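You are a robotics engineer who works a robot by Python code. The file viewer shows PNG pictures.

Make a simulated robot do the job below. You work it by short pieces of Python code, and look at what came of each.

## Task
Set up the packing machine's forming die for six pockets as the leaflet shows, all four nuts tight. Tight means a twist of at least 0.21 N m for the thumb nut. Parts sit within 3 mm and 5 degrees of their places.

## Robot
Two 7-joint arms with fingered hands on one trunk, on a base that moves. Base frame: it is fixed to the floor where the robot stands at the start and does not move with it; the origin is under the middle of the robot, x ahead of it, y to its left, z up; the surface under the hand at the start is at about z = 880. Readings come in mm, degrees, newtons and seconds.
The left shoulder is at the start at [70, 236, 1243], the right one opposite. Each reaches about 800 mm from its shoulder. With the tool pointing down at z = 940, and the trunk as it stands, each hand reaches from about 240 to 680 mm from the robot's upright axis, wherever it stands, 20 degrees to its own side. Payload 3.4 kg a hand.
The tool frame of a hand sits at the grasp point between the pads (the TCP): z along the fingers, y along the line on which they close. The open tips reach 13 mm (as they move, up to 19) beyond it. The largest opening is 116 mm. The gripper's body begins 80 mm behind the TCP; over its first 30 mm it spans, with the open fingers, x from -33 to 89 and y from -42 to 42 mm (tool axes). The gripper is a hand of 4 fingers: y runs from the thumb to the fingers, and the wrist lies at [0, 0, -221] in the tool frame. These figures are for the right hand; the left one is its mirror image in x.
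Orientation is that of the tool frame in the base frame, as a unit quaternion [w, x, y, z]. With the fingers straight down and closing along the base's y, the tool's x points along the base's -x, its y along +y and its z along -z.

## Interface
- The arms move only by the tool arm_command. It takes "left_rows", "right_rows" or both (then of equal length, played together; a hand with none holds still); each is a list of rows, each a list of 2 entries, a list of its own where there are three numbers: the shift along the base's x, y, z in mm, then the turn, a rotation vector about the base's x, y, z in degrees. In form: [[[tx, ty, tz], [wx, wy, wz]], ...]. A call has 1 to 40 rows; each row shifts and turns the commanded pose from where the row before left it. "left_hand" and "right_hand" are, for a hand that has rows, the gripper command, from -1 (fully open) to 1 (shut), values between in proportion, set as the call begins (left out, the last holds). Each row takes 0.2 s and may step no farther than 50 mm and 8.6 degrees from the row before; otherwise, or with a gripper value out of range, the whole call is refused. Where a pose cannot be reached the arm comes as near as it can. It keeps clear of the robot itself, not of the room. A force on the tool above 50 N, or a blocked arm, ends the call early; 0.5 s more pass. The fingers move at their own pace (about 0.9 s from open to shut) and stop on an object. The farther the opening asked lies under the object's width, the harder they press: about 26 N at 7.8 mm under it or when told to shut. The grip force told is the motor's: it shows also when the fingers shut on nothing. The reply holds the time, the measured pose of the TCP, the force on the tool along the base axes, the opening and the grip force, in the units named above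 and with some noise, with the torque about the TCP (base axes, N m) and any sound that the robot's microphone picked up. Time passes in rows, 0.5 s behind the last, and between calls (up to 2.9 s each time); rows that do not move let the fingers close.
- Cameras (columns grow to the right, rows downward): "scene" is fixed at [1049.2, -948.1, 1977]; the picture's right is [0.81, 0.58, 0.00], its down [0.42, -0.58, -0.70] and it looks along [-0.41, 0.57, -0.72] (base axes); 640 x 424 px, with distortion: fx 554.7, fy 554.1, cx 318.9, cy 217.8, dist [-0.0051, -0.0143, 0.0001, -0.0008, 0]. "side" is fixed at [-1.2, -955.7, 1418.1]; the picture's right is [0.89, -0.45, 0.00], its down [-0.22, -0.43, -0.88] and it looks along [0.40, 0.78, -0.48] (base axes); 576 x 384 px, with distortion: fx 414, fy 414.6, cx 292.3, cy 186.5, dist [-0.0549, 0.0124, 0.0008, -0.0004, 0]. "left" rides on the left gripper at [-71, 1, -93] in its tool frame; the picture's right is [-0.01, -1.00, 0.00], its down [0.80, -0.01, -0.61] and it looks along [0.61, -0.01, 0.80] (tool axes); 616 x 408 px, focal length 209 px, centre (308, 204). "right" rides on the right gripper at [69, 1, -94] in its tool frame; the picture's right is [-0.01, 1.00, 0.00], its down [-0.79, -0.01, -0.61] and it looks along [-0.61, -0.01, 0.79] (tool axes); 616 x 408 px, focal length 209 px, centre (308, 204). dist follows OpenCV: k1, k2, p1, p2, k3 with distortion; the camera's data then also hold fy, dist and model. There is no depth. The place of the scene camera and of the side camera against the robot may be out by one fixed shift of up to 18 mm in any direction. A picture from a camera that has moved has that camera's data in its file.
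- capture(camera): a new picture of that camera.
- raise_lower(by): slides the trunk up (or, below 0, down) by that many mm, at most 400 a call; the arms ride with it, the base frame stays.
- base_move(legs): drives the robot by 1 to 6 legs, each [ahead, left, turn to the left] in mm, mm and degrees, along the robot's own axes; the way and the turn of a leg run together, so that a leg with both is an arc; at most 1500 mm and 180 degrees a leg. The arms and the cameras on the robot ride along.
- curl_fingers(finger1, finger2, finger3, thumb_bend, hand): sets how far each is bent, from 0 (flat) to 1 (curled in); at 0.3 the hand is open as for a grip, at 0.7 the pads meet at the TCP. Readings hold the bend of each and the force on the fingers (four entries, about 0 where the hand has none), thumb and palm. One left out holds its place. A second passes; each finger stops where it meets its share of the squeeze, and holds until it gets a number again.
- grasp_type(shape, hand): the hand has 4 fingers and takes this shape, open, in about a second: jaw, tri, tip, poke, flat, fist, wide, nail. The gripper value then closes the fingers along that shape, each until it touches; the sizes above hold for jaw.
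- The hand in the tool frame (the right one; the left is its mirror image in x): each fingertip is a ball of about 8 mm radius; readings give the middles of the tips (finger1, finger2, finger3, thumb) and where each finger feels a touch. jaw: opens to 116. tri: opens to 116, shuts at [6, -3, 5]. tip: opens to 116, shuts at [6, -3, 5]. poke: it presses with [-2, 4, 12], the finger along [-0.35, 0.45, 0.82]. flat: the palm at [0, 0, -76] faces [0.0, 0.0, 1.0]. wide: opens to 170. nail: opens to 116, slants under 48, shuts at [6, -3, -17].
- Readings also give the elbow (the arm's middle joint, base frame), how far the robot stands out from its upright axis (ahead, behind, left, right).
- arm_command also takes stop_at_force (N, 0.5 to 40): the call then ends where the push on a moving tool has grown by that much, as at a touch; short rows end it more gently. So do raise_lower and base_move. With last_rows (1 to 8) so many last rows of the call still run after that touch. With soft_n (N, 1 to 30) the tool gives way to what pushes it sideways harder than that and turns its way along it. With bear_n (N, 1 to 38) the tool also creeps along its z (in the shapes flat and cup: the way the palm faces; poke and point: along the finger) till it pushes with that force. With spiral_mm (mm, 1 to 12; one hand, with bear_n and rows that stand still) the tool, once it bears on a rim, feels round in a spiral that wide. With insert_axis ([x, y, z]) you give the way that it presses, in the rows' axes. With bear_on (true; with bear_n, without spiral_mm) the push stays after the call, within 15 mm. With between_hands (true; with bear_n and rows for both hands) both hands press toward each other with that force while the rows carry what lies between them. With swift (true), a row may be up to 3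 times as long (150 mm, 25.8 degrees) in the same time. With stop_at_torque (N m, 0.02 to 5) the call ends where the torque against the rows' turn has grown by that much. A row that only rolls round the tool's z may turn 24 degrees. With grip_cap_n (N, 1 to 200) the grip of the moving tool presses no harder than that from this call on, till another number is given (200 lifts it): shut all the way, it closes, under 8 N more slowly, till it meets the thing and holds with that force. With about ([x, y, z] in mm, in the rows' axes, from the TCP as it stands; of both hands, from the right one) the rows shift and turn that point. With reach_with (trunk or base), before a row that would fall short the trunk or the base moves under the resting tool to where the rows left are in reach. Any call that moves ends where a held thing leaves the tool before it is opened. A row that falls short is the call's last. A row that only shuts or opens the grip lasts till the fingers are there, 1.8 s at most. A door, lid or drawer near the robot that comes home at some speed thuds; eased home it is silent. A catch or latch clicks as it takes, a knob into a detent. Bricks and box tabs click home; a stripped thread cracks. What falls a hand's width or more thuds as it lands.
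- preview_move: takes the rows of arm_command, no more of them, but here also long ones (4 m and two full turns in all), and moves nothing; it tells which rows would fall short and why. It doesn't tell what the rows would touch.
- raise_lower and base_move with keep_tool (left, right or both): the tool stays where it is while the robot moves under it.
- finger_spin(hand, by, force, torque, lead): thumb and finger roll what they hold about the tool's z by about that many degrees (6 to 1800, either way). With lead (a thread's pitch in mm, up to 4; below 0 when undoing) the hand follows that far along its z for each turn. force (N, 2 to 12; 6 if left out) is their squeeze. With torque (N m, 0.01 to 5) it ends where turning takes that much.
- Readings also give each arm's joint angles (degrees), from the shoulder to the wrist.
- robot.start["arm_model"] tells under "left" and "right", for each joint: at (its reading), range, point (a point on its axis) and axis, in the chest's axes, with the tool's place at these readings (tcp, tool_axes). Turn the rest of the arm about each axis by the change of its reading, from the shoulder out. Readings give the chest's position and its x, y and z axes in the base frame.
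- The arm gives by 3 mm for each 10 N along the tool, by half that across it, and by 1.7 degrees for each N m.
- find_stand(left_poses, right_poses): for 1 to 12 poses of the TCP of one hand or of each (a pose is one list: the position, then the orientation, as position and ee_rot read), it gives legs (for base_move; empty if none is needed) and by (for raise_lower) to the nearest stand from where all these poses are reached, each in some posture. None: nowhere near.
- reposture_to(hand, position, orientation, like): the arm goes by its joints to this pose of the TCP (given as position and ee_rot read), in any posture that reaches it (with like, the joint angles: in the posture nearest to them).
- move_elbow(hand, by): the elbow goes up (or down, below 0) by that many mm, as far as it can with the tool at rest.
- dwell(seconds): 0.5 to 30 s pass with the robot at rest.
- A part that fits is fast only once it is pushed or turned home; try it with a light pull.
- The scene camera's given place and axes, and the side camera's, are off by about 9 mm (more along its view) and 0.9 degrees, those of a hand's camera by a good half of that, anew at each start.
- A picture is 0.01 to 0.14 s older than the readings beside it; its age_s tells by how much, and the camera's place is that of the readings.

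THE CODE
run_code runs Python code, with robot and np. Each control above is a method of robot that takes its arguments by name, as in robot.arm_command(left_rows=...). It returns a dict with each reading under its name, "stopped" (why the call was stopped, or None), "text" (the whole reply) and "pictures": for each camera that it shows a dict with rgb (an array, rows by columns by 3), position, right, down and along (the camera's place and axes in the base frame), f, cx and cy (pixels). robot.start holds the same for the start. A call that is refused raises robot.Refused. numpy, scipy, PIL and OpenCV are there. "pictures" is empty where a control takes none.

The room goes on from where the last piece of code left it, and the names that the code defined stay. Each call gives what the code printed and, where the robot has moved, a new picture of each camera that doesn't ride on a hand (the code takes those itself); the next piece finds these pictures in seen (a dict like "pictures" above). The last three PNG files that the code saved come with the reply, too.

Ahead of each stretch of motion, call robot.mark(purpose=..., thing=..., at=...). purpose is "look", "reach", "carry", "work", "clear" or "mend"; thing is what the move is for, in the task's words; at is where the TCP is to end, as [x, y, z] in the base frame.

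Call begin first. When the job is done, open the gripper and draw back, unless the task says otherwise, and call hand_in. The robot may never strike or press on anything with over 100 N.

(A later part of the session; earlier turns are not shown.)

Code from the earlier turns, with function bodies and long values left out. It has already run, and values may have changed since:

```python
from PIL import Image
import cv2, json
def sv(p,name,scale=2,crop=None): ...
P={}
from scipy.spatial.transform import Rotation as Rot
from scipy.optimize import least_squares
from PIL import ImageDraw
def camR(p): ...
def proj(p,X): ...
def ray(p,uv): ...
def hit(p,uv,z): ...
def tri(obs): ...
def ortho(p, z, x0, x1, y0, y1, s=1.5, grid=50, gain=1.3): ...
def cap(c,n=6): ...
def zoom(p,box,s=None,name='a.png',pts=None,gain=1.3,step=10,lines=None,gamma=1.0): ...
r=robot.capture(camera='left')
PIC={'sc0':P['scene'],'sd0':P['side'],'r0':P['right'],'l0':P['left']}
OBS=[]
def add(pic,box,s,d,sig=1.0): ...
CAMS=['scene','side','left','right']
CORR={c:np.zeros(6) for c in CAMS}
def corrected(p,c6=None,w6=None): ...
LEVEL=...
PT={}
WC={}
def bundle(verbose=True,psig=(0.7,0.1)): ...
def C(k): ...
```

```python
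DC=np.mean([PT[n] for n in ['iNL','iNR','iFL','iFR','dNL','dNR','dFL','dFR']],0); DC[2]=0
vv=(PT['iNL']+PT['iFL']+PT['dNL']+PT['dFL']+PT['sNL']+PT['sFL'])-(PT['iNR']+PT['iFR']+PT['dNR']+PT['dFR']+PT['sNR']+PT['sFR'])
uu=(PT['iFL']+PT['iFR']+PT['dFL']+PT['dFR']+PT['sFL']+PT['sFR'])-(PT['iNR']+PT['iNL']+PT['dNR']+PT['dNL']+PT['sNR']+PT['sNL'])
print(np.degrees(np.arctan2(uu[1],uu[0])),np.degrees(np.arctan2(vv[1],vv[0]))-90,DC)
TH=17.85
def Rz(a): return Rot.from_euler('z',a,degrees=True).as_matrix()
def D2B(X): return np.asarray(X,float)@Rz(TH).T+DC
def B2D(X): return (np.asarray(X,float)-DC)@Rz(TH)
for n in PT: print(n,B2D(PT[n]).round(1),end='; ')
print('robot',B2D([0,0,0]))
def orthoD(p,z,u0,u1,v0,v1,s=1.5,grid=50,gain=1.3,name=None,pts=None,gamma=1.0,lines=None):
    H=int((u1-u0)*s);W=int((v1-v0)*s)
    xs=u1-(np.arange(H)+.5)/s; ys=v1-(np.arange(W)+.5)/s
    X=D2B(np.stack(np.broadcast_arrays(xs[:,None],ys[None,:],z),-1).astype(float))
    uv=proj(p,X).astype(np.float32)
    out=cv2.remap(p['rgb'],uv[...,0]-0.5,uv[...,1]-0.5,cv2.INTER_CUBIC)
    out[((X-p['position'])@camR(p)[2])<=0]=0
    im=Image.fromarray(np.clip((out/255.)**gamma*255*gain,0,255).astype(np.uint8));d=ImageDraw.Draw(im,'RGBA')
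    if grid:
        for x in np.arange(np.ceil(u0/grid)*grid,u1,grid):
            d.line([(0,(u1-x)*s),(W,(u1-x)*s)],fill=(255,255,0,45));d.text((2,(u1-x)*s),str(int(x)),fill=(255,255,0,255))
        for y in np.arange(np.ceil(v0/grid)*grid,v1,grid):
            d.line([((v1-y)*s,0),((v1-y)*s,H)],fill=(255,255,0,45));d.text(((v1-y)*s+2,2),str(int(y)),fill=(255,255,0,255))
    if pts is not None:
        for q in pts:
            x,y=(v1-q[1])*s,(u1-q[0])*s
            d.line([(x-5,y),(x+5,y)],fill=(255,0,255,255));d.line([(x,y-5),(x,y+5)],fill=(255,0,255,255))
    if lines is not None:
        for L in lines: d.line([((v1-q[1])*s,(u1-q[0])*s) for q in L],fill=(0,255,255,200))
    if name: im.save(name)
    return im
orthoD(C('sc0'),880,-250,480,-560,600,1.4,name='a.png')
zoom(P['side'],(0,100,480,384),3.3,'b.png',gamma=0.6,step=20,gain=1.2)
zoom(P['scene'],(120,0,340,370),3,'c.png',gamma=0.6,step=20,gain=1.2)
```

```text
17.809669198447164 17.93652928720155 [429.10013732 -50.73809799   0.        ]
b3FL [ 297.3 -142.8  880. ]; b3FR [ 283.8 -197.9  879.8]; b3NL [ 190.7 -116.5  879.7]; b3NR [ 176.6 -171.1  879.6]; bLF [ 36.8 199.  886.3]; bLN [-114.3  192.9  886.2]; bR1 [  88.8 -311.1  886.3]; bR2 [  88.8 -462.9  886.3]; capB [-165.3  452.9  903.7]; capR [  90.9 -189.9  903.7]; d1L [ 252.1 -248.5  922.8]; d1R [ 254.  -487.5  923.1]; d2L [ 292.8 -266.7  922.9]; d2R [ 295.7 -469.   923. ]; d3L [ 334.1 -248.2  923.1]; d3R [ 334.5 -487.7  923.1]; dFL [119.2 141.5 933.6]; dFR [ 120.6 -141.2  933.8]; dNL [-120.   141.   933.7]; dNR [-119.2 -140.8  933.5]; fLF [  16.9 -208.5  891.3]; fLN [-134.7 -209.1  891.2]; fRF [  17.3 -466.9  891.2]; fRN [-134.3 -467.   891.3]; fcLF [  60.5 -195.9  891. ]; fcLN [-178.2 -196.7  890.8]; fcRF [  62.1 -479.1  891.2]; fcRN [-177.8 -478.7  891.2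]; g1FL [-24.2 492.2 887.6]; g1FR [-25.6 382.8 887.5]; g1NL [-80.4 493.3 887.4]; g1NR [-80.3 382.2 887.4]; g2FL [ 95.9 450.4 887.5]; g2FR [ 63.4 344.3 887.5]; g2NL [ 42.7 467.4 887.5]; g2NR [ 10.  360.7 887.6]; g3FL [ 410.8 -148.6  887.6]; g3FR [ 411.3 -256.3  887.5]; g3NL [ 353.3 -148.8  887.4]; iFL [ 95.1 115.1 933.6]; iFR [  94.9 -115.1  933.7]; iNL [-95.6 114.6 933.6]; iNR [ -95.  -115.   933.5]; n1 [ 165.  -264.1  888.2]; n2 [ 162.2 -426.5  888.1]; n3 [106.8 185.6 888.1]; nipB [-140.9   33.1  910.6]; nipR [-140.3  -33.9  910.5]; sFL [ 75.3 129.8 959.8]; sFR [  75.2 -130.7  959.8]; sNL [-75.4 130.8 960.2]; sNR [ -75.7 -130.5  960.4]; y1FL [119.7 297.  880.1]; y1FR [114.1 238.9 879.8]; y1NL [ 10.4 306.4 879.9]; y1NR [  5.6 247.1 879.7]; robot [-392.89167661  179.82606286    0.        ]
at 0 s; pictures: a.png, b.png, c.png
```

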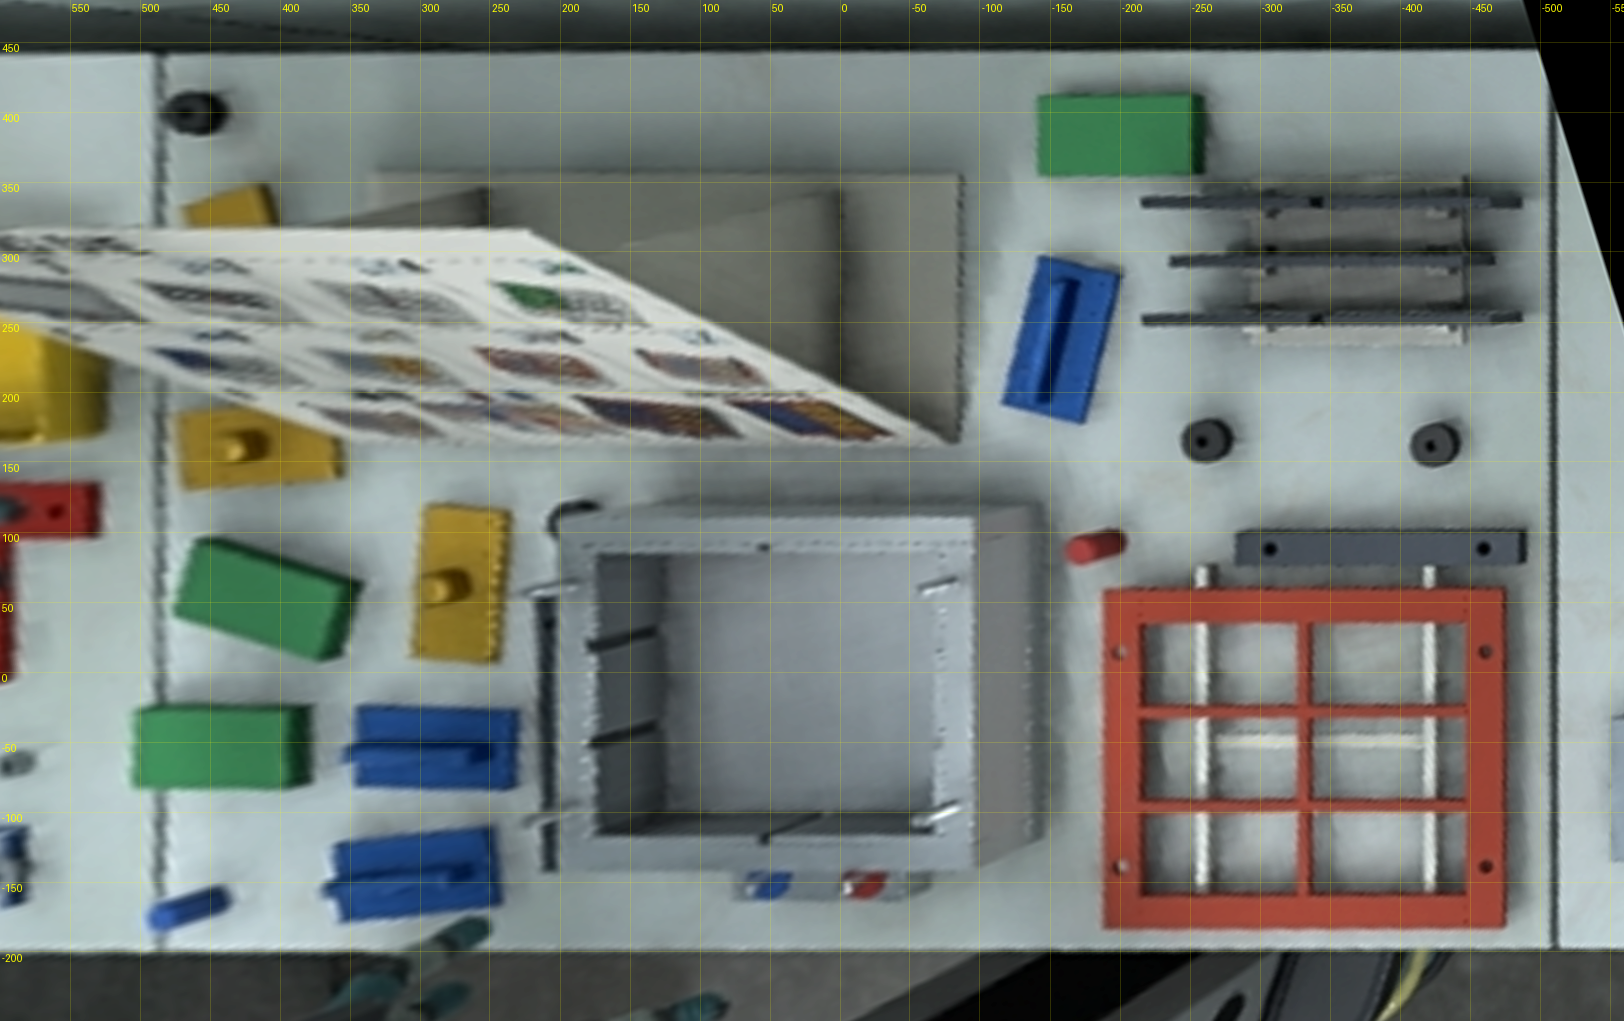

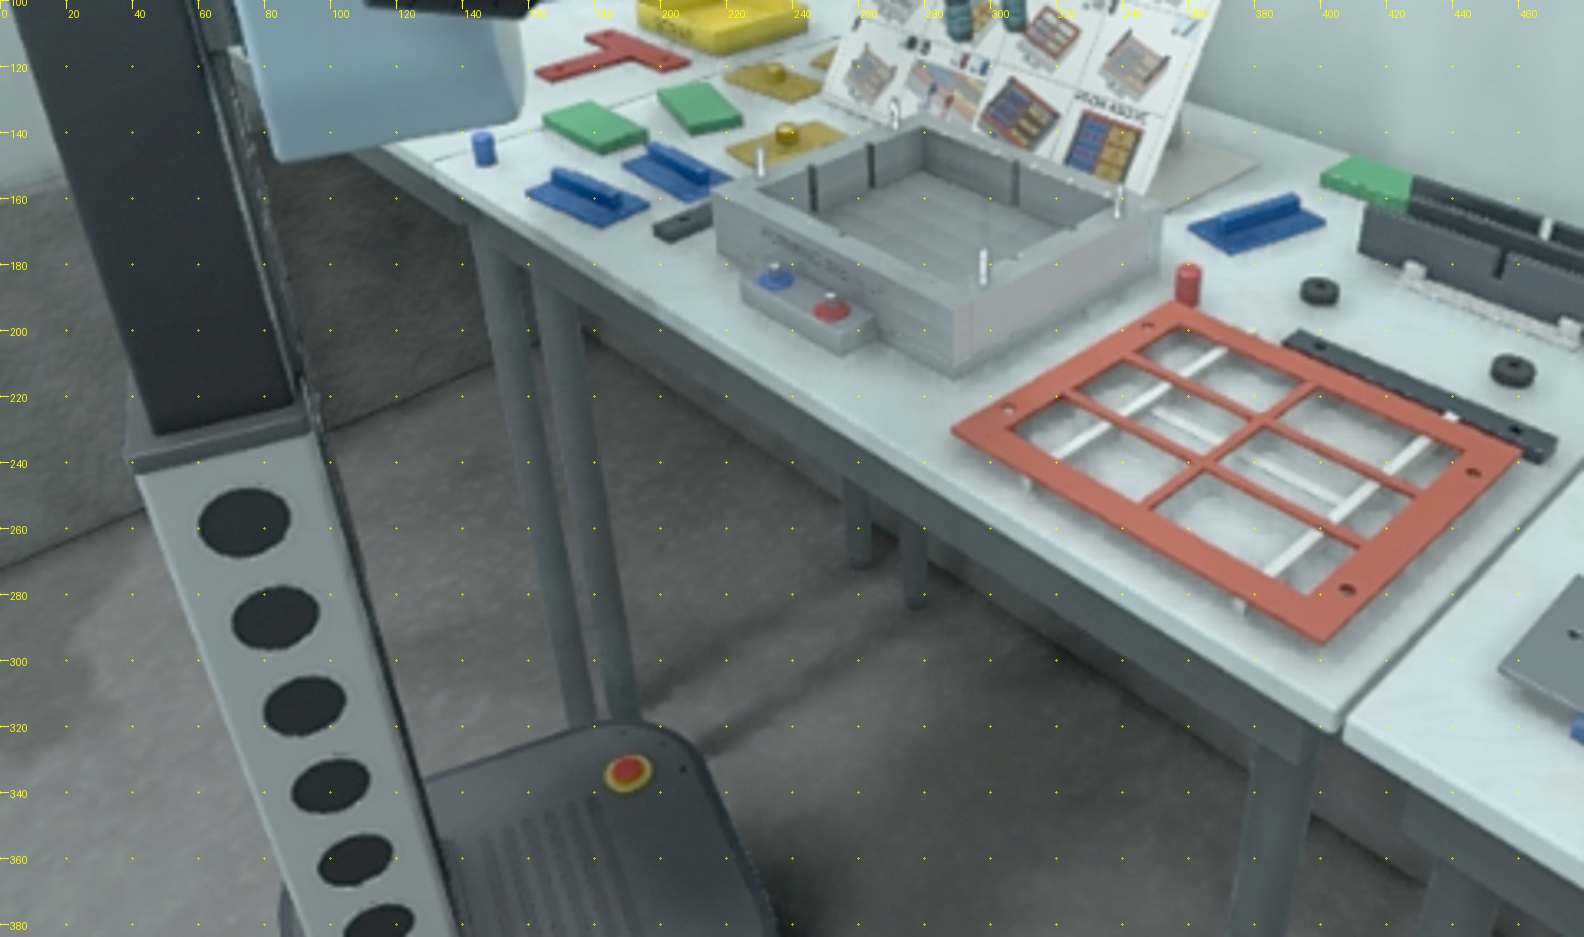

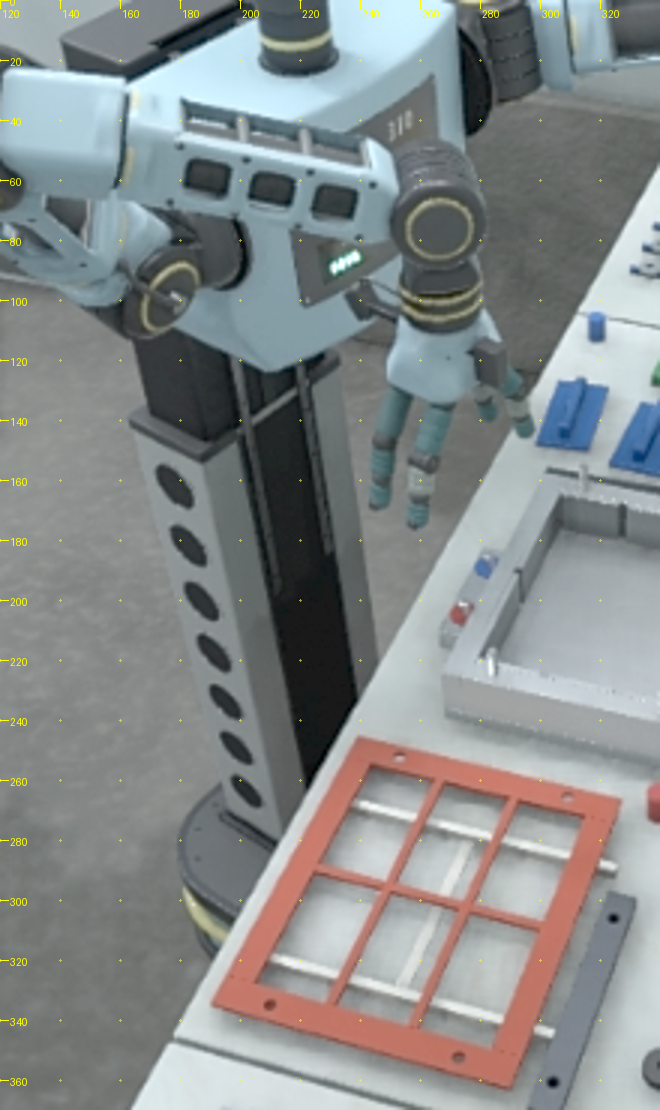

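```python
sc,sd,r0,l0=C('sc0'),C('sd0'),C('r0'),C('l0')
for n,a,b in [('colFR',(93.6,231),(188,154)),('colRR',(41,243),(163.3,140.7)),('chest',(156,136.4),(210,124))]:
    print(n,tri([(sd,a),(sc,b)]))
for z in (150,200,250,300): print(z,'estop',hit(sd,(190,334),z).round(),'baseFL',hit(sd,(205,322),z).round(),'front',hit(sd,(233,380),z).round(),'left',hit(sd,(130,337),z).round(), 'scene rear right',hit(sc,(180,285),z).round())
print('rear legs',B2D(hit(sd,(261,272),0)),B2D(hit(sd,(277,283),0)))
def hitU(p,uv,u):
    d=ray(p,uv);o=B2D(p['position']);dd=d@Rz(TH);t=(u-o[0])/dd[0];return o+t*dd
for u in (-170,-150,-130): print(u,hitU(sd,(175,250),u).round(),hitU(sd,(386,350),u).round(),hitU(sd,(158,250),u).round())
# leaflet top right corner & bottom corners
X,e=tri([(sd,(382.5,66.5)),(sc,(452.5,183))]);print(B2D(X),e)
print(B2D(hit(sc,(377.3,246),876)),B2D(hit(l0,(242,118.5),876)))
zoom(P['scene'],(370,60,510,270),5,'a.png')
zoom(P['left'],(200,220,460,350),5,'b.png',gamma=0.6)
```

```text
colFR (array([-60.2885594, -97.367872 , 888.5230091]), [array([0.1, 0.1]), array([-0. , -0.1])])
colRR (array([-164.68400987,  -99.75396847,  893.92367695]), [array([-0.3, -0.3]), array([0. , 0.3])])
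chest (array([ 102.20855252, -130.23727474, 1090.49512247]), [array([0.4, 0.5]), array([-0.1, -0.4])])
150 estop [144. 206. 150.] baseFL [214. 238. 150.] front [221. -58. 150.] left [-66. 296. 150.] scene rear right [-233. -148.  150.]
200 estop [138. 160. 200.] baseFL [205. 191. 200.] front [212. -93. 200.] left [-63. 246. 200.] scene rear right [-198. -170.  200.]
250 estop [132. 114. 250.] baseFL [196. 143. 250.] front [ 203. -129.  250.] left [-61. 197. 250.] scene rear right [-163. -192.  250.]
300 estop [126.  68. 300.] baseFL [187.  96. 300.] front [ 194. -164.  300.] left [-59. 147. 300.] scene rear right [-128. -214.  300.]
rear legs [349.78948182 541.08545588   0.        ] [351.05549695 423.43470884   0.        ]
-170 [-170.  375.  518.] [-170. -465.  726.] [-170.  518.  440.]
-150 [-150.  417.  484.] [-150. -455.  700.] [-150.  565.  404.]
-130 [-130.  459.  451.] [-130. -445.  674.] [-130.  612.  367.]
[ 316.232807    -79.06395589 1141.1110518 ] [array([0.2, 0.2]), array([ 0. , -0.3])]
[163.24883781 -79.69470385 876.        ] [162.87234057 343.90157281 876.        ]
at 0 s; pictures: a.png, b.png
```

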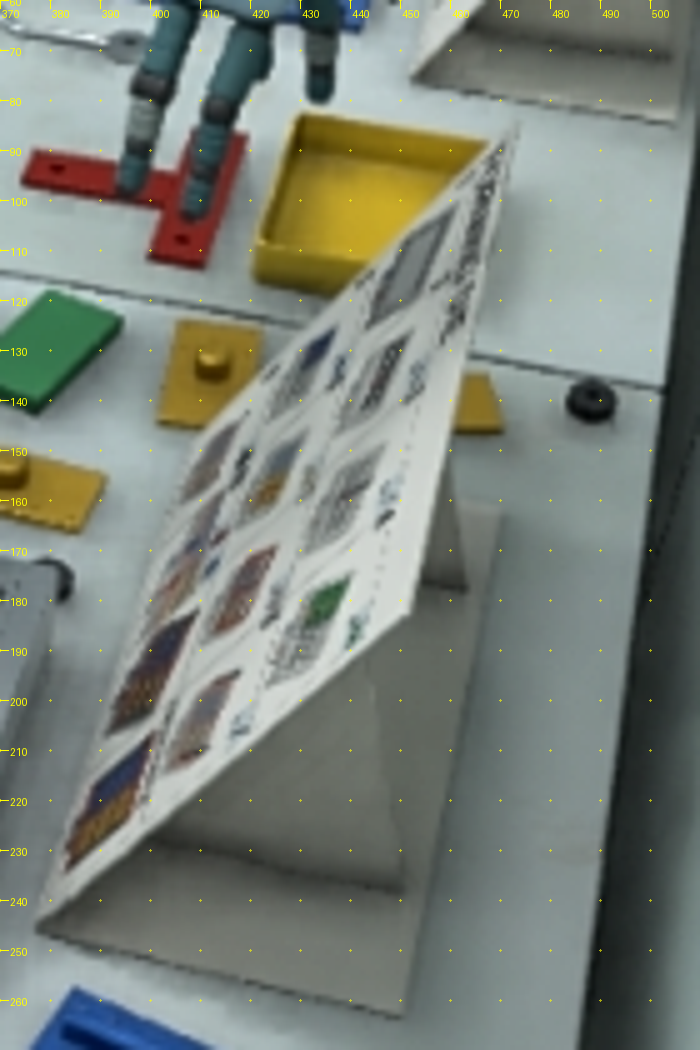

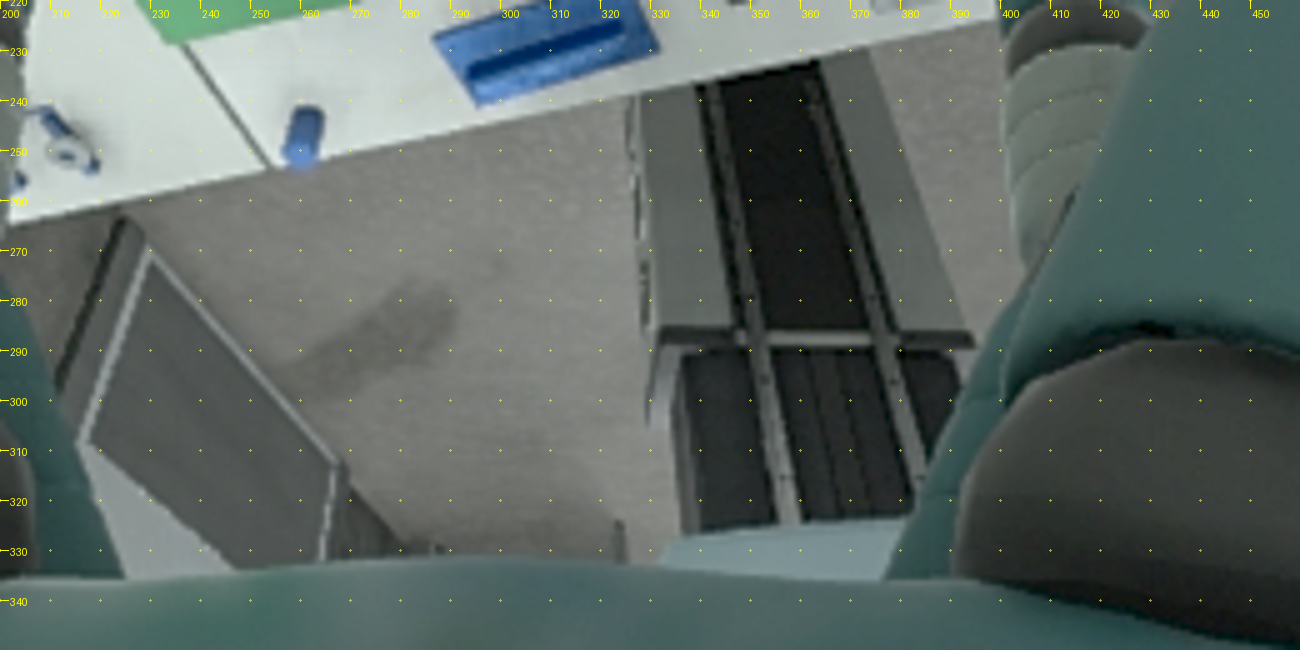

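```python
AM=robot.start['arm_model']
def fk(h,q,full=False):
    m=AM[h];R=np.eye(3);t=np.zeros(3);pts=[]
    for i in range(7):
        a=np.array(m['axis'][i]);a=a/np.linalg.norm(a);p=np.array(m['point'][i])
        pts.append(R@p+t)
        Ri=Rot.from_rotvec(a*np.radians(q[i]-m['at'][i])).as_matrix()
        t=R@(p-Ri@p)+t;R=R@Ri
    T=np.array(m['tool_axes']).T
    pos=R@np.array(m['tcp'])+t
    return (pos,R@T,np.array(pts)) if full else (pos,R@T)
def toolR(yaw,tiltu=0,tiltv=0):
    # die-frame yaw; 0: tool y = +v, tool x = -u. tiltu>0: fingers point forward(+u); tiltv>0: fingers point to +v
    return Rz(TH)@Rot.from_rotvec(np.radians([tiltv,-tiltu,0])).as_matrix()@Rz(yaw)@np.diag([-1.,1,-1])
def ik(h,pos,R,stand,q0=None,tries=6,margin=3):
    # stand: (u,v,heading rel. die,trunk z)
    o=D2B([stand[0],stand[1],stand[3]]);Rb=Rz(TH+stand[2])
    p=Rb.T@(np.asarray(pos)-o);Rl=Rb.T@R
    rg=np.array(AM[h]['range']);lo=rg[:,0]+margin;hi=rg[:,1]-margin
    rng=np.random.default_rng(0);best=None
    for k in range(tries):
        qi=np.clip(q0 if (q0 is not None and k==0) else (np.array(AM[h]['at']) if k<=1 else rng.uniform(lo,hi)),lo+.1,hi-.1)
        def f(q):
            a,b=fk(h,q);return np.concatenate([a-p,200*Rot.from_matrix(b@Rl.T).as_rotvec(),0.002*(q-qi)])
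        s=least_squares(f,qi,bounds=(lo,hi),max_nfev=60);e=np.linalg.norm(s.fun[:6])
        if best is None or e<best[0]: best=(e,s.x)
        if e<0.5:break
    return best
for h in AM:
    p=np.array(AM[h]['point']);print(np.linalg.norm(p[3]-p[1]),np.linalg.norm(p[5]-p[3]))
    q=np.array(AM[h]['at']);
    for e in (2,10,20,30,45): q[3]=e;pp=fk(h,q,True)[2];print(e,np.linalg.norm(pp[5]-pp[1]).round(),end=' ')
a=orthoD(r0,933.6,-130,130,-150,150,4,grid=10,name='a.png');a=orthoD(l0,933.6,-130,130,-150,150,4,grid=10,name='b.png')
print('floor',B2D(tri([(sc,(250+325/6,90+517/6)),(r0,(270+888/4.5,240/4.5))])[0]),B2D(tri([(sd,(130+897/6,110+246/6)),(sc,(250+716/6,90+592/6))])[0]))
print(hitU(sd,(130+897/6,110+246/6),95),hitU(r0,(270+313/4.5,889/4.5),95),hitU(l0,(340+229/5,30+848/5),-95))
```

```text
275.0241807550747 304.8680534263963
2 578.0 10 580.0 20 578.0 30 572.0 45 555.0 274.9174421530944 304.87212073261145
2 578.0 10 580.0 20 578.0 30 572.0 45 555.0 floor [-94.37849873  97.59564091 909.82522705] [ 93.09907829 113.33777269 892.45139361]
[ 95.         115.47286177 891.28622398] [  95.         -112.18636817  891.39809094] [-95.         103.52553949 891.49244601]
at 0 s; pictures: a.png, b.png
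```

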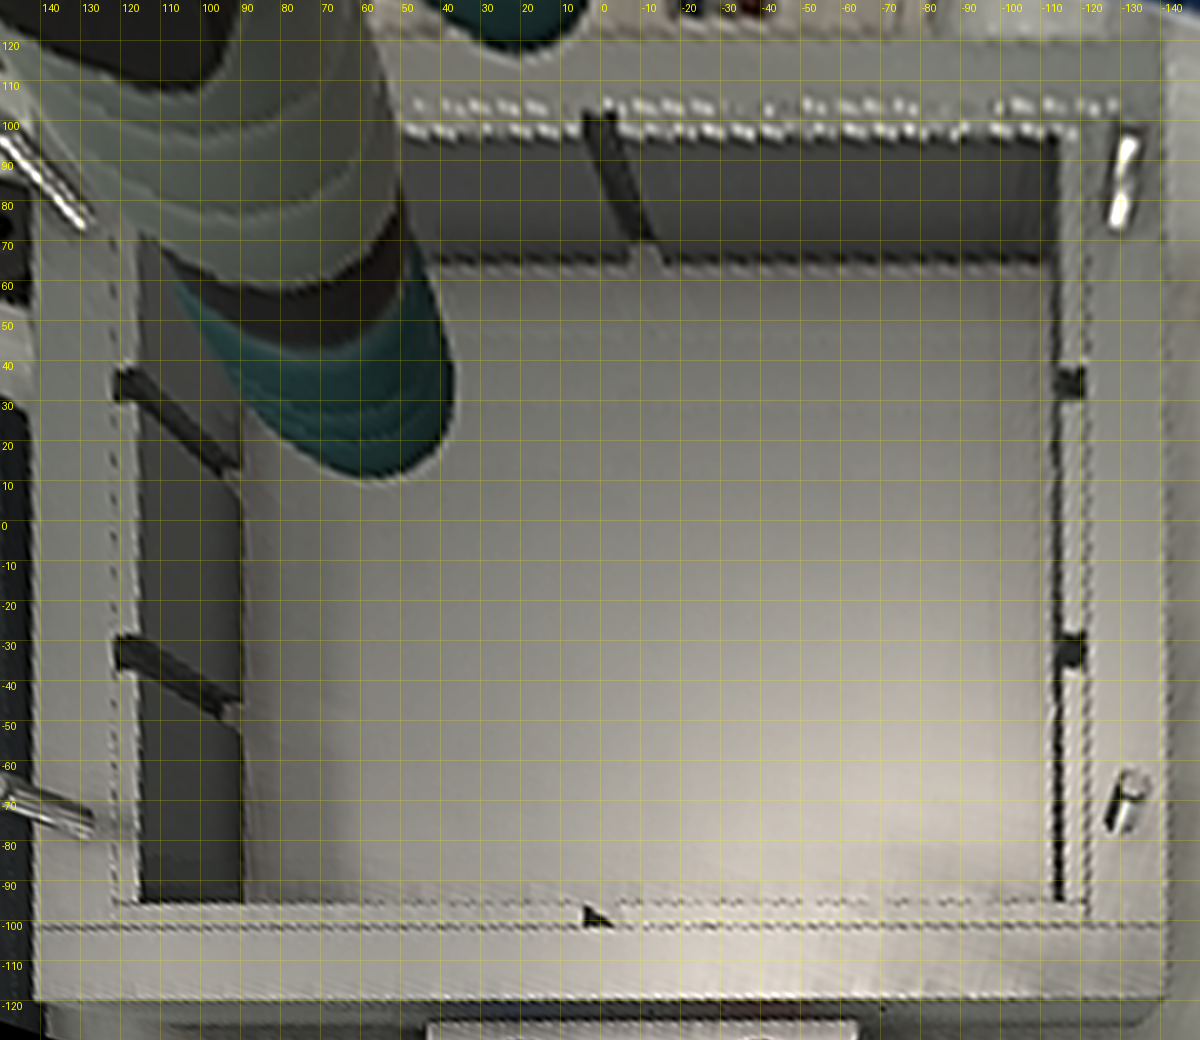

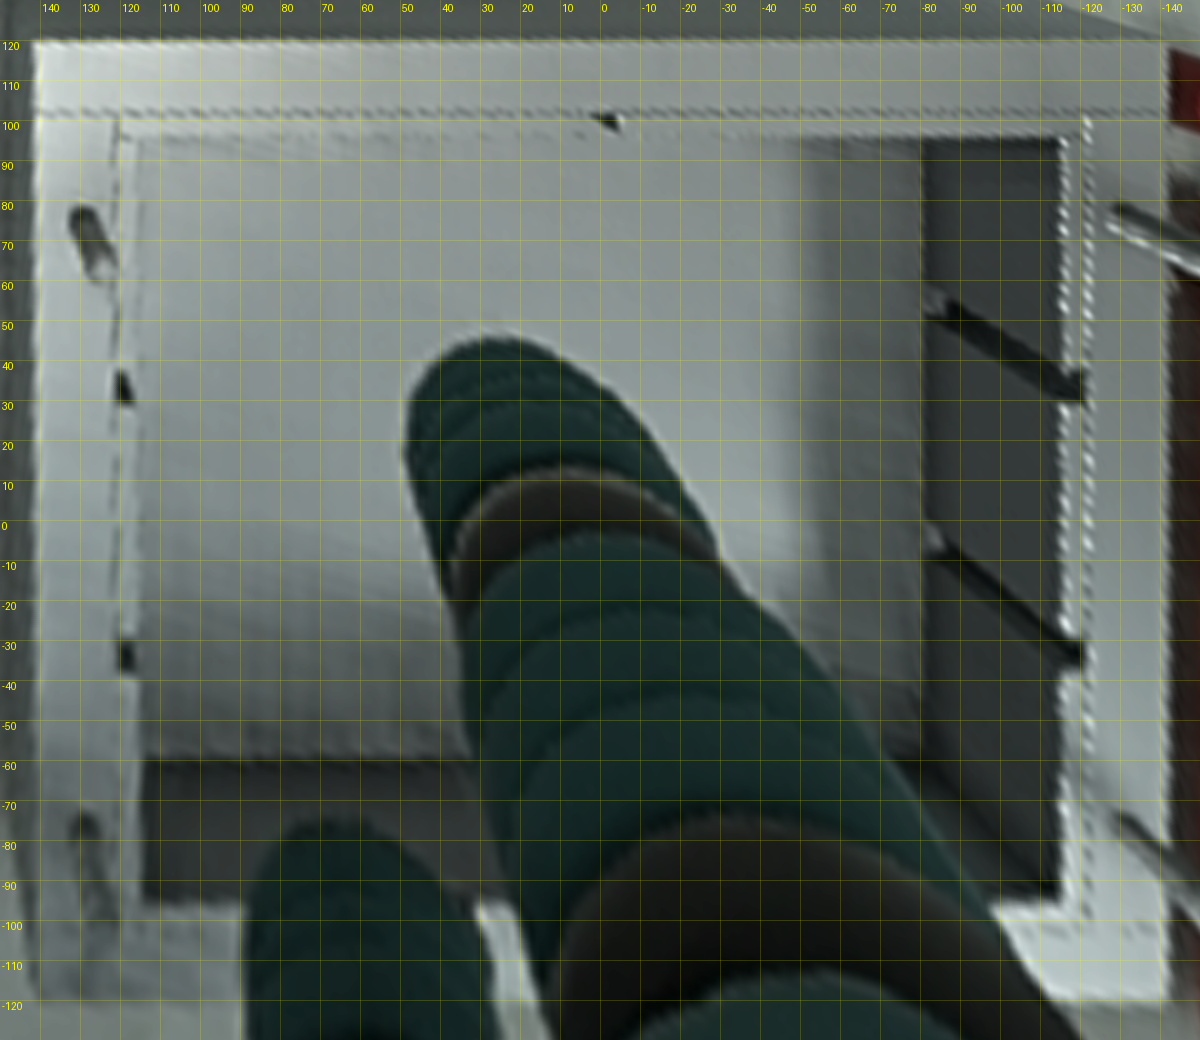

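```python
print('wall',B2D(hit(sd,(181.8,204.5),0)),B2D(hit(sd,(424,366.7),0)))
def quat(R):
    q=Rot.from_matrix(R).as_quat();return [float(q[3]),float(q[0]),float(q[1]),float(q[2])]
def Rq(q): return Rot.from_quat([q[1],q[2],q[3],q[0]]).as_matrix()
def pose(u,v,z,yaw,**k): return [float(x) for x in D2B([u,v,z])]+quat(toolR(yaw,**k))
RP=[(253,-368,917,90),(334,-368,917,90),(334,-368,1010,90),(33,0,928,90),(-33,0,928,90),(-33,0,1000,90),(0,0,928,0),(382,-202,894,90),(66,59,945,90),(237,-157,897,76),(66,59,922,90)]
for st in [(-290,-60,15,1244),(-290,-60,15,1200),(-300,-80,22,1244),(-280,-60,18,1244)]:
    print(st)
    for t in RP:
        e,q=ik('right',D2B(t[:3]),toolR(t[3]),st,q0=np.array([45,60,45,80,0,60,0.]));print('  ',t,round(e,1),q.round())
print(robot.find_stand(right_poses=[pose(*t) for t in RP]))
```

```text
wall [ 423.96586403 1403.13005196    0.        ] [ 425.11235865 -344.15441464    0.        ]
(-290, -60, 15, 1244)
   (253, -368, 917, 90) 0.0 [  26.   66.  -28.   92. -111.   91.   28.]
   (334, -368, 917, 90) 0.0 [  51.   54.  -46.   65. -114.   90.   17.]
   (334, -368, 1010, 90) 0.0 [-53. 135.  18.  69. -47.  65.  12.]
   (33, 0, 928, 90) 0.0 [  46.   22.  -68.  118. -127.  109.   97.]
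   (-33, 0, 928, 90) 0.0 [  47.   20.  -77.  126. -126.  109.  110.]
   (-33, 0, 1000, 90) 0.0 [ 144.   -2. -128.  129.  -49.   36.  104.]
   (0, 0, 928, 0) 3.2 [ 142.  -20. -143.  122.  -25.   19.  169.]
   (382, -202, 894, 90) 0.0 [  66.   24.  -59.   37. -119.   85.   23.]
   (66, 59, 945, 90) 0.0 [  58.   12.  -73.  102. -120.  104.   96.]
   (237, -157, 897, 76) 0.0 [  45.   42.  -53.   94. -121.   95.   68.]
   (66, 59, 922, 90) 0.0 [  63.   14.  -81.  100. -116.   96.   98.]
(-290, -60, 15, 1200)
   (253, -368, 917, 90) 0.0 [  29.   68.  -26.   95. -108.   96.   29.]
   (334, -368, 917, 90) 0.0 [  50.   52.  -35.   68. -120.   99.   17.]
   (334, -368, 1010, 90) 0.0 [-48. 134.  20.  69. -48.  71.  13.]
   (33, 0, 928, 90) 0.0 [  54.   22.  -68.  120. -117.  111.  102.]
   (-33, 0, 928, 90) 0.0 [  54.   18.  -75.  128. -117.  112.  115.]
   (-33, 0, 1000, 90) 0.0 [ 146.    6. -122.  129.  -46.   46.  102.]
   (0, 0, 928, 0) 0.0 [  76.   24.  -89.  124. -103.   93. -155.]
   (382, -202, 894, 90) 0.0 [  69.   28.  -59.   44. -118.   91.   26.]
   (66, 59, 945, 90) 0.0 [  76.   15.  -83.  103. -102.   96.  102.]
   (237, -157, 897, 76) 0.0 [  48.   43.  -50.   97. -118.  101.   70.]
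   (66, 59, 922, 90) 0.0 [ 86.  15. -96. 103. -96.  84. 103.]
(-300, -80, 22, 1244)
   (253, -368, 917, 90) 0.0 [   9.   78.  -18.   97. -103.   83.   32.]
   (334, -368, 917, 90) 0.0 [  39.   61.  -34.   71. -114.   91.   20.]
   (334, -368, 1010, 90) 0.0 [-45. 123.  17.  75. -57.  67.  18.]
   (33, 0, 928, 90) 0.0 [  49.   28.  -70.  119. -123.  105.  102.]
   (-33, 0, 928, 90) 0.0 [  56.   25.  -82.  126. -119.  101.  118.]
   (-33, 0, 1000, 90) 0.0 [ 146.   -1. -132.  130.  -45.   34.  105.]
   (0, 0, 928, 0) 16.6 [ 146.  -20. -144.  124.  -19.   19.  169.]
   (382, -202, 894, 90) 0.0 [  63.   36.  -59.   47. -115.   86.   28.]
   (66, 59, 945, 90) 0.0 [  57.   17.  -71.  103. -119.  104.   99.]
   (237, -157, 897, 76) 0.0 [  36.   47.  -42.   98. -123.   97.   70.]
   (66, 59, 922, 90) 0.0 [  57.   18.  -74.  102. -120.  100.   98.]
(-280, -60, 18, 1244)
   (253, -368, 917, 90) 0.0 [  13.   75.  -20.   98. -106.   85.   31.]
   (334, -368, 917, 90) 0.0 [  36.   55.  -26.   72. -121.   95.   17.]
   (334, -368, 1010, 90) 0.0 [-48. 123.  23.  77. -60.  68.  18.]
   (33, 0, 928, 90) 0.0 [  43.   24.  -67.  122. -128.  110.  100.]
   (-33, 0, 928, 90) 0.0 [  74.   23.  -99.  129. -110.   88.  126.]
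   (-33, 0, 1000, 90) 0.0 [ 143.    1. -127.  132.  -54.   37.  112.]
   (0, 0, 928, 0) 4.3 [ 144.  -20. -144.  126.  -22.   16.  169.]
   (382, -202, 894, 90) 0.0 [  62.   35.  -58.   52. -117.   87.   29.]
   (66, 59, 945, 90) 0.0 [  56.   16.  -72.  106. -120.  105.   99.]
   (237, -157, 897, 76) 0.0 [  36.   45.  -43.  100. -124.   98.   69.]
   (66, 59, 922, 90) 0.0 [  55.   16.  -75.  105. -121.  101.   99.]
{'stopped': None, 'text': 'legs: [[225.0, -150.0, 0.0], [0.0, 0.0, 30.0]]\nby: 0.0', 'legs': [[225.0, -150.0, 0.0], [0.0, 0.0, 30.0]], 'by': 0.0, 'pictures': {}}
at 0 s; pictures: scene, side
```

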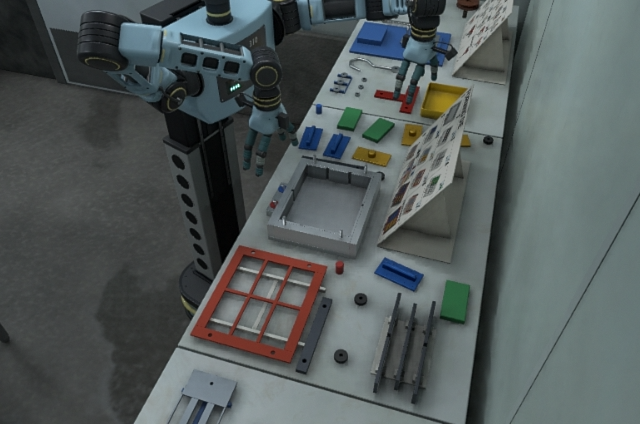

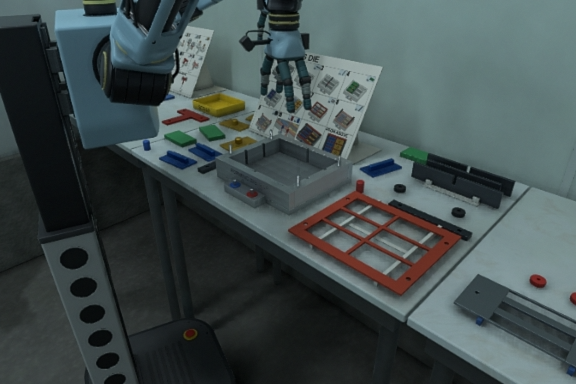

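```python
S={'r':robot.start}
def upd(r):
    S['r']=r;return r
def tcp(h): return np.array(S['r'][h+'_position']),Rq(S['r'][h+'_ee_rot'])
def yawof(R):
    M=Rz(TH).T@R@np.diag([-1.,1,-1]);yaw=np.degrees(np.arctan2(M[1,0],M[0,0]));z=Rz(TH).T@R[:,2]
    return np.array([yaw,np.degrees(z[0]),np.degrees(z[1])])
def show(h,r=None):
    r=r or S['r'];p=np.array(r[h+'_position']);R=Rq(r[h+'_ee_rot'])
    print(h,'t',r['clock'],'D',B2D(p).round(1),'yaw/tilt',yawof(R).round(2),'F',(np.array(r[h+'_contact_force'])@Rz(TH)).round(1),'T',(np.array(r[h+'_wrist_torque'])@Rz(TH)).round(2),'w',r[h+'_width'],'g',r[h+'_gripper_force'],'q',np.round(r[h+'_joint angles']).astype(int).tolist(),'stop',r['stopped'])
    for k in r:
        if 'sound' in k or 'heard' in k: print(k,r[k])
def leg_to(u,v,hd):
    x,y,h=S['r']['robot x, y, heading'];T=D2B([u,v,0]);d=(Rz(h).T@(T-np.array([x,y,0])))[:2];th=np.radians(TH+hd-h)
    if abs(th)>1e-3:
        V=np.array([[np.sin(th),-(1-np.cos(th))],[1-np.cos(th),np.sin(th)]])/th;d=np.linalg.solve(V,d)
    return [round(float(d[0]),1),round(float(d[1]),1),round(float(np.degrees(th)),2)]
def cap(c,key=None):
    p=dict(robot.capture(camera=c)['pictures'][c]);p['cam']=c
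    if c in('left','right'): p['tcp']=tcp(c)
    if key: PIC[key]=p
    return corrected(p)
L=leg_to(-290,-60,15);print(L)
robot.mark(purpose='reach',thing='first long divider',at=D2B([107,-151,1154]).tolist())
r=upd(robot.base_move(legs=[L]));print(r['text'])
x,y,h=r['robot x, y, heading'];print(B2D([x,y,0]),h-TH);show('left');show('right')
p=cap('right','r1');sv(np.rot90(p['rgb'],2).copy(),'a.png',2.5)
p=cap('left','l1');sv(p,'b.png',2.5)
```

```text
[107.0, -241.2, 32.95]
clock: 2.4
left_position: [496.8, 256.9, 1191.8]
left_ee_rot: [-0.002, -0.284, 0.959, 0.001]
left_contact_force: [0.0, -0.7, 0.7]
left_wrist_torque: [-0.05, 0.01, 0.03]
left_width: 115.8
left_gripper_force: 0.1
left_shape: jaw
left_bend: [0.3, 0.3, 0.3, 0.3]
left_finger forces: [0.0, 0.0, 0.0, 0.0, 0.0, 0.0]
left_fingertips: [[-18.9, 65.9, 4.4], [19.4, 65.8, 5.0], [19.2, -65.8, 5.4], [-18.9, -65.4, 5.1]]
left_joint angles: [98.4, 35.8, -71.2, 78.8, -87.5, 114.6, -45.3]
left_elbow: [216.6, 285.7, 1283.7]
right_position: [576.5, -156.6, 1154.1]
right_ee_rot: [-0.001, -0.284, 0.959, 0.001]
right_contact_force: [-0.2, 0.1, -0.8]
right_wrist_torque: [0.05, -0.02, 0.0]
right_width: 116.0
right_gripper_force: 0.1
right_shape: jaw
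right_bend: [0.3, 0.3, 0.3, 0.3]
right_finger forces: [0.1, 0.0, 0.0, 0.0, 0.0, 0.0]
right_fingertips: [[19.0, 66.1, 3.8], [-19.3, 65.8, 5.0], [-18.6, -66.5, 4.7], [18.4, -66.1, 5.5]]
right_joint angles: [-13.7, 141.8, 32.3, 123.9, -42.2, 71.0, 137.1]
right_elbow: [503.3, -445.3, 1455.1]
trunk travel left (down, up): [-750.0, 190.0]
robot x, y, heading: [163.5, -198.3, 32.9]
stands out: [619.0, 263.0, 447.0, 468.0]
chest position: [170.3, -194.1, 1243.9]
chest axes: [[0.8388, 0.5445, -0.0032], [-0.5445, 0.8388, 0.0007], [0.003, 0.0012, 1.0]]
[-298.04631826  -59.04523722    0.        ] 15.049999999999997
left t 2.4 D [ 158.7  272.1 1191.8] yaw/tilt [15.14 -0.23  0.12] F [-0.2 -0.7  0.7] T [-0.04  0.02  0.03] w 115.8 g 0.1 q [98, 36, -71, 79, -88, 115, -45] stop None
right t 2.4 D [ 107.9 -145.9 1154.1] yaw/tilt [15.14 -0.11  0.12] F [-0.2  0.2 -0.8] T [ 0.04 -0.03  0.  ] w 116.0 g 0.1 q [-14, 142, 32, 124, -42, 71, 137] stop None
at 2 s; pictures: scene, side, a.png, b.png
```

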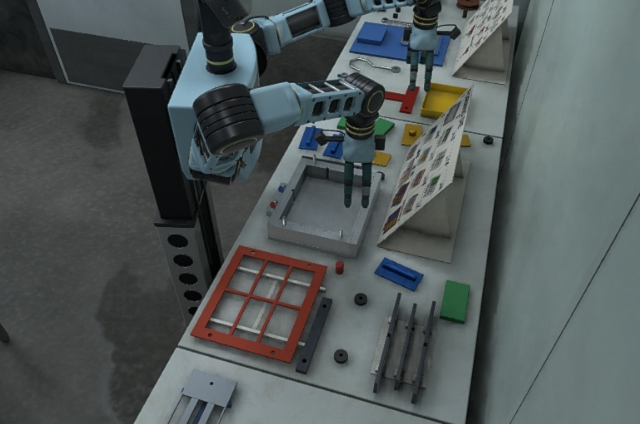

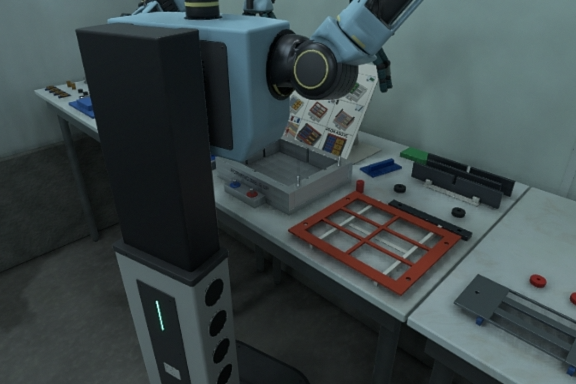

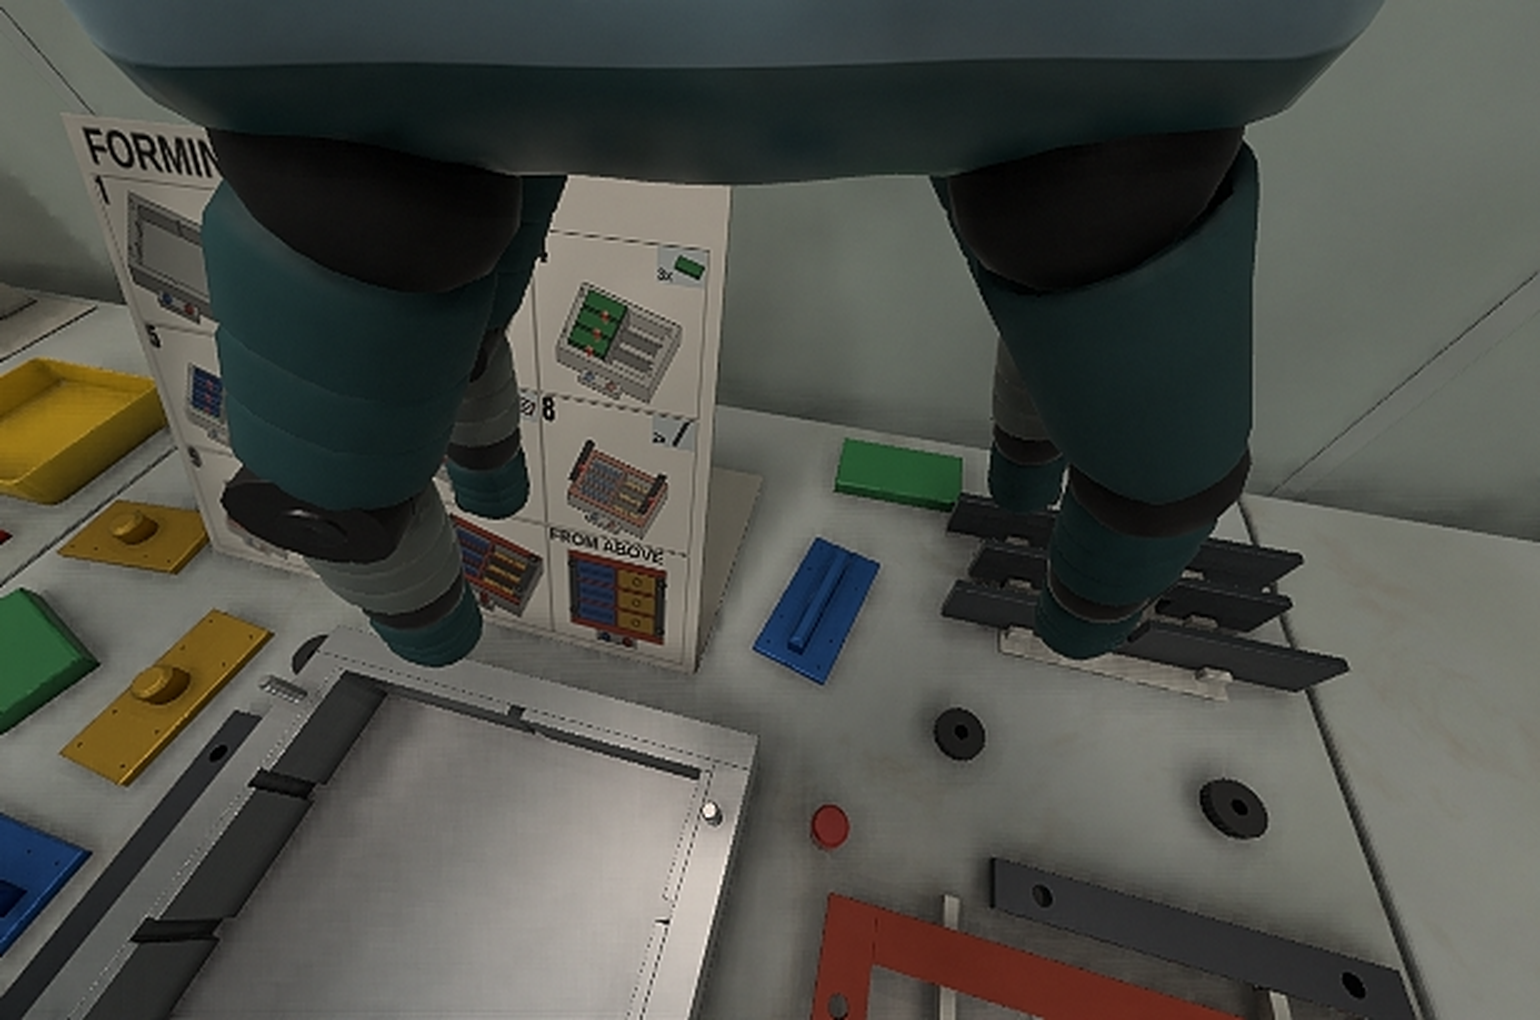

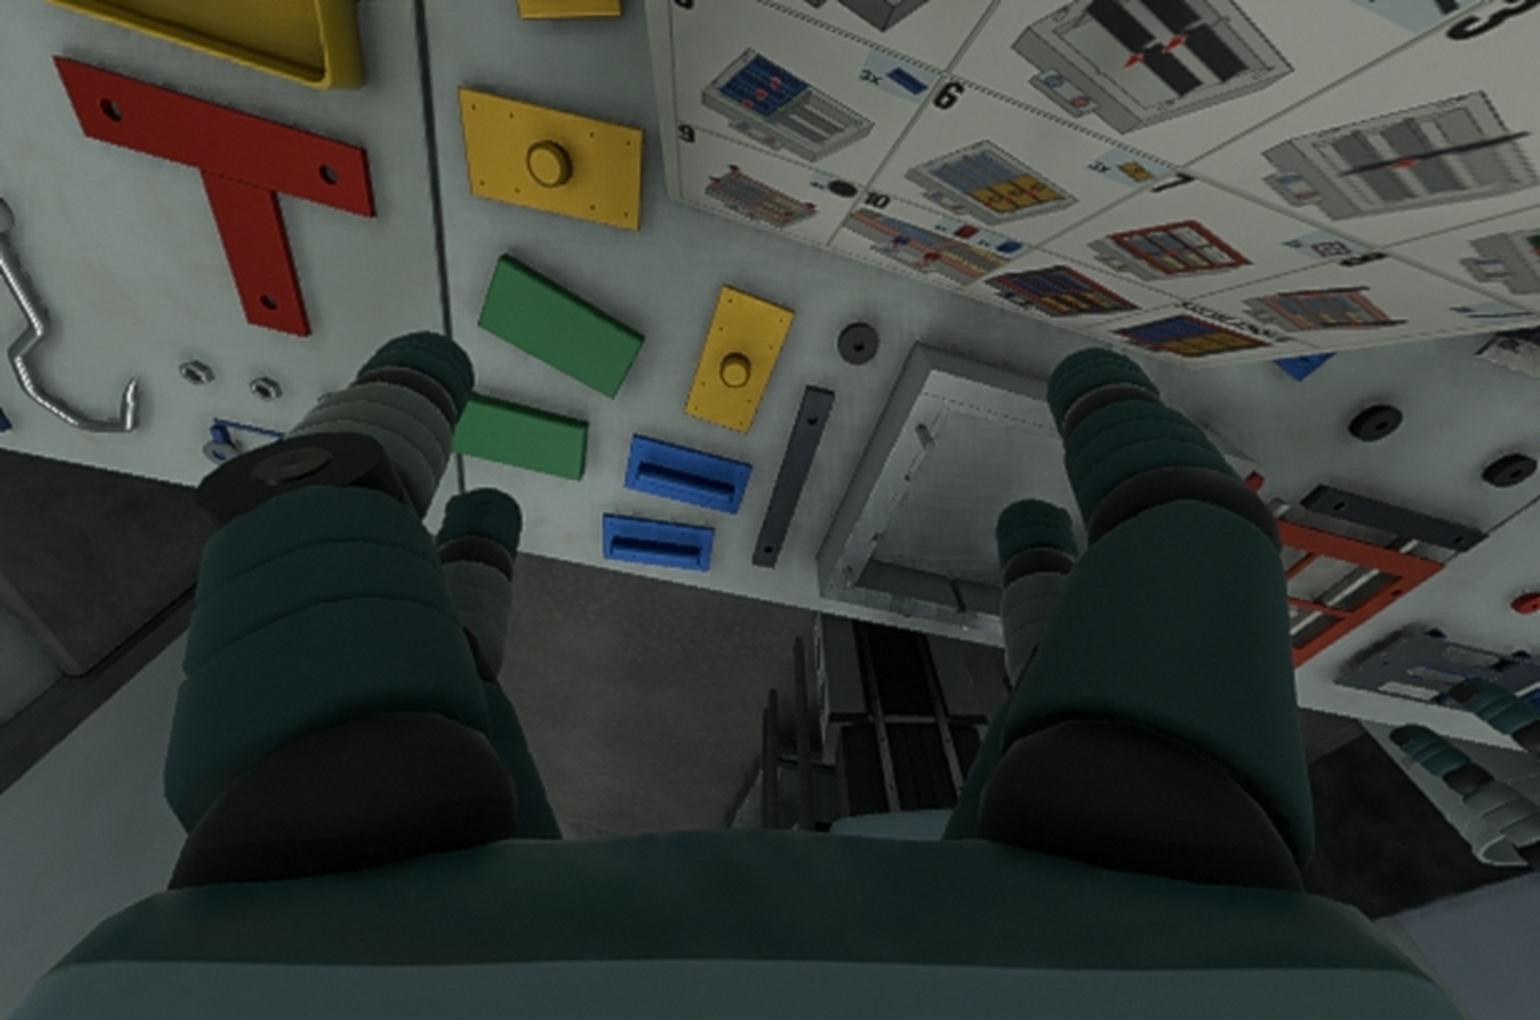

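```python
def leaf(p,s=2.4):
    o=np.array([316.2,344,1141.1]);ev=np.array([0,-1,0.]);ed=np.array([163-316.2,0,876-1141.1]);Ln=np.linalg.norm(ed);ed/=Ln
    a,b=np.meshgrid(np.arange(int(424*s))/s,np.arange(int(Ln*s))/s)
    X=D2B(o+a[...,None]*ev+b[...,None]*ed);uv=proj(p,X).astype(np.float32)
    return cv2.remap(p['rgb'],uv[...,0]-.5,uv[...,1]-.5,cv2.INTER_CUBIC)
for n,k in zip('abc',['r1','l1','l0']): Image.fromarray(np.clip(leaf(C(k),3.2)*1.5,0,255).astype(np.uint8)).save(n+'.png')
```

```text
at 2 s; pictures: a.png, b.png, c.png
```

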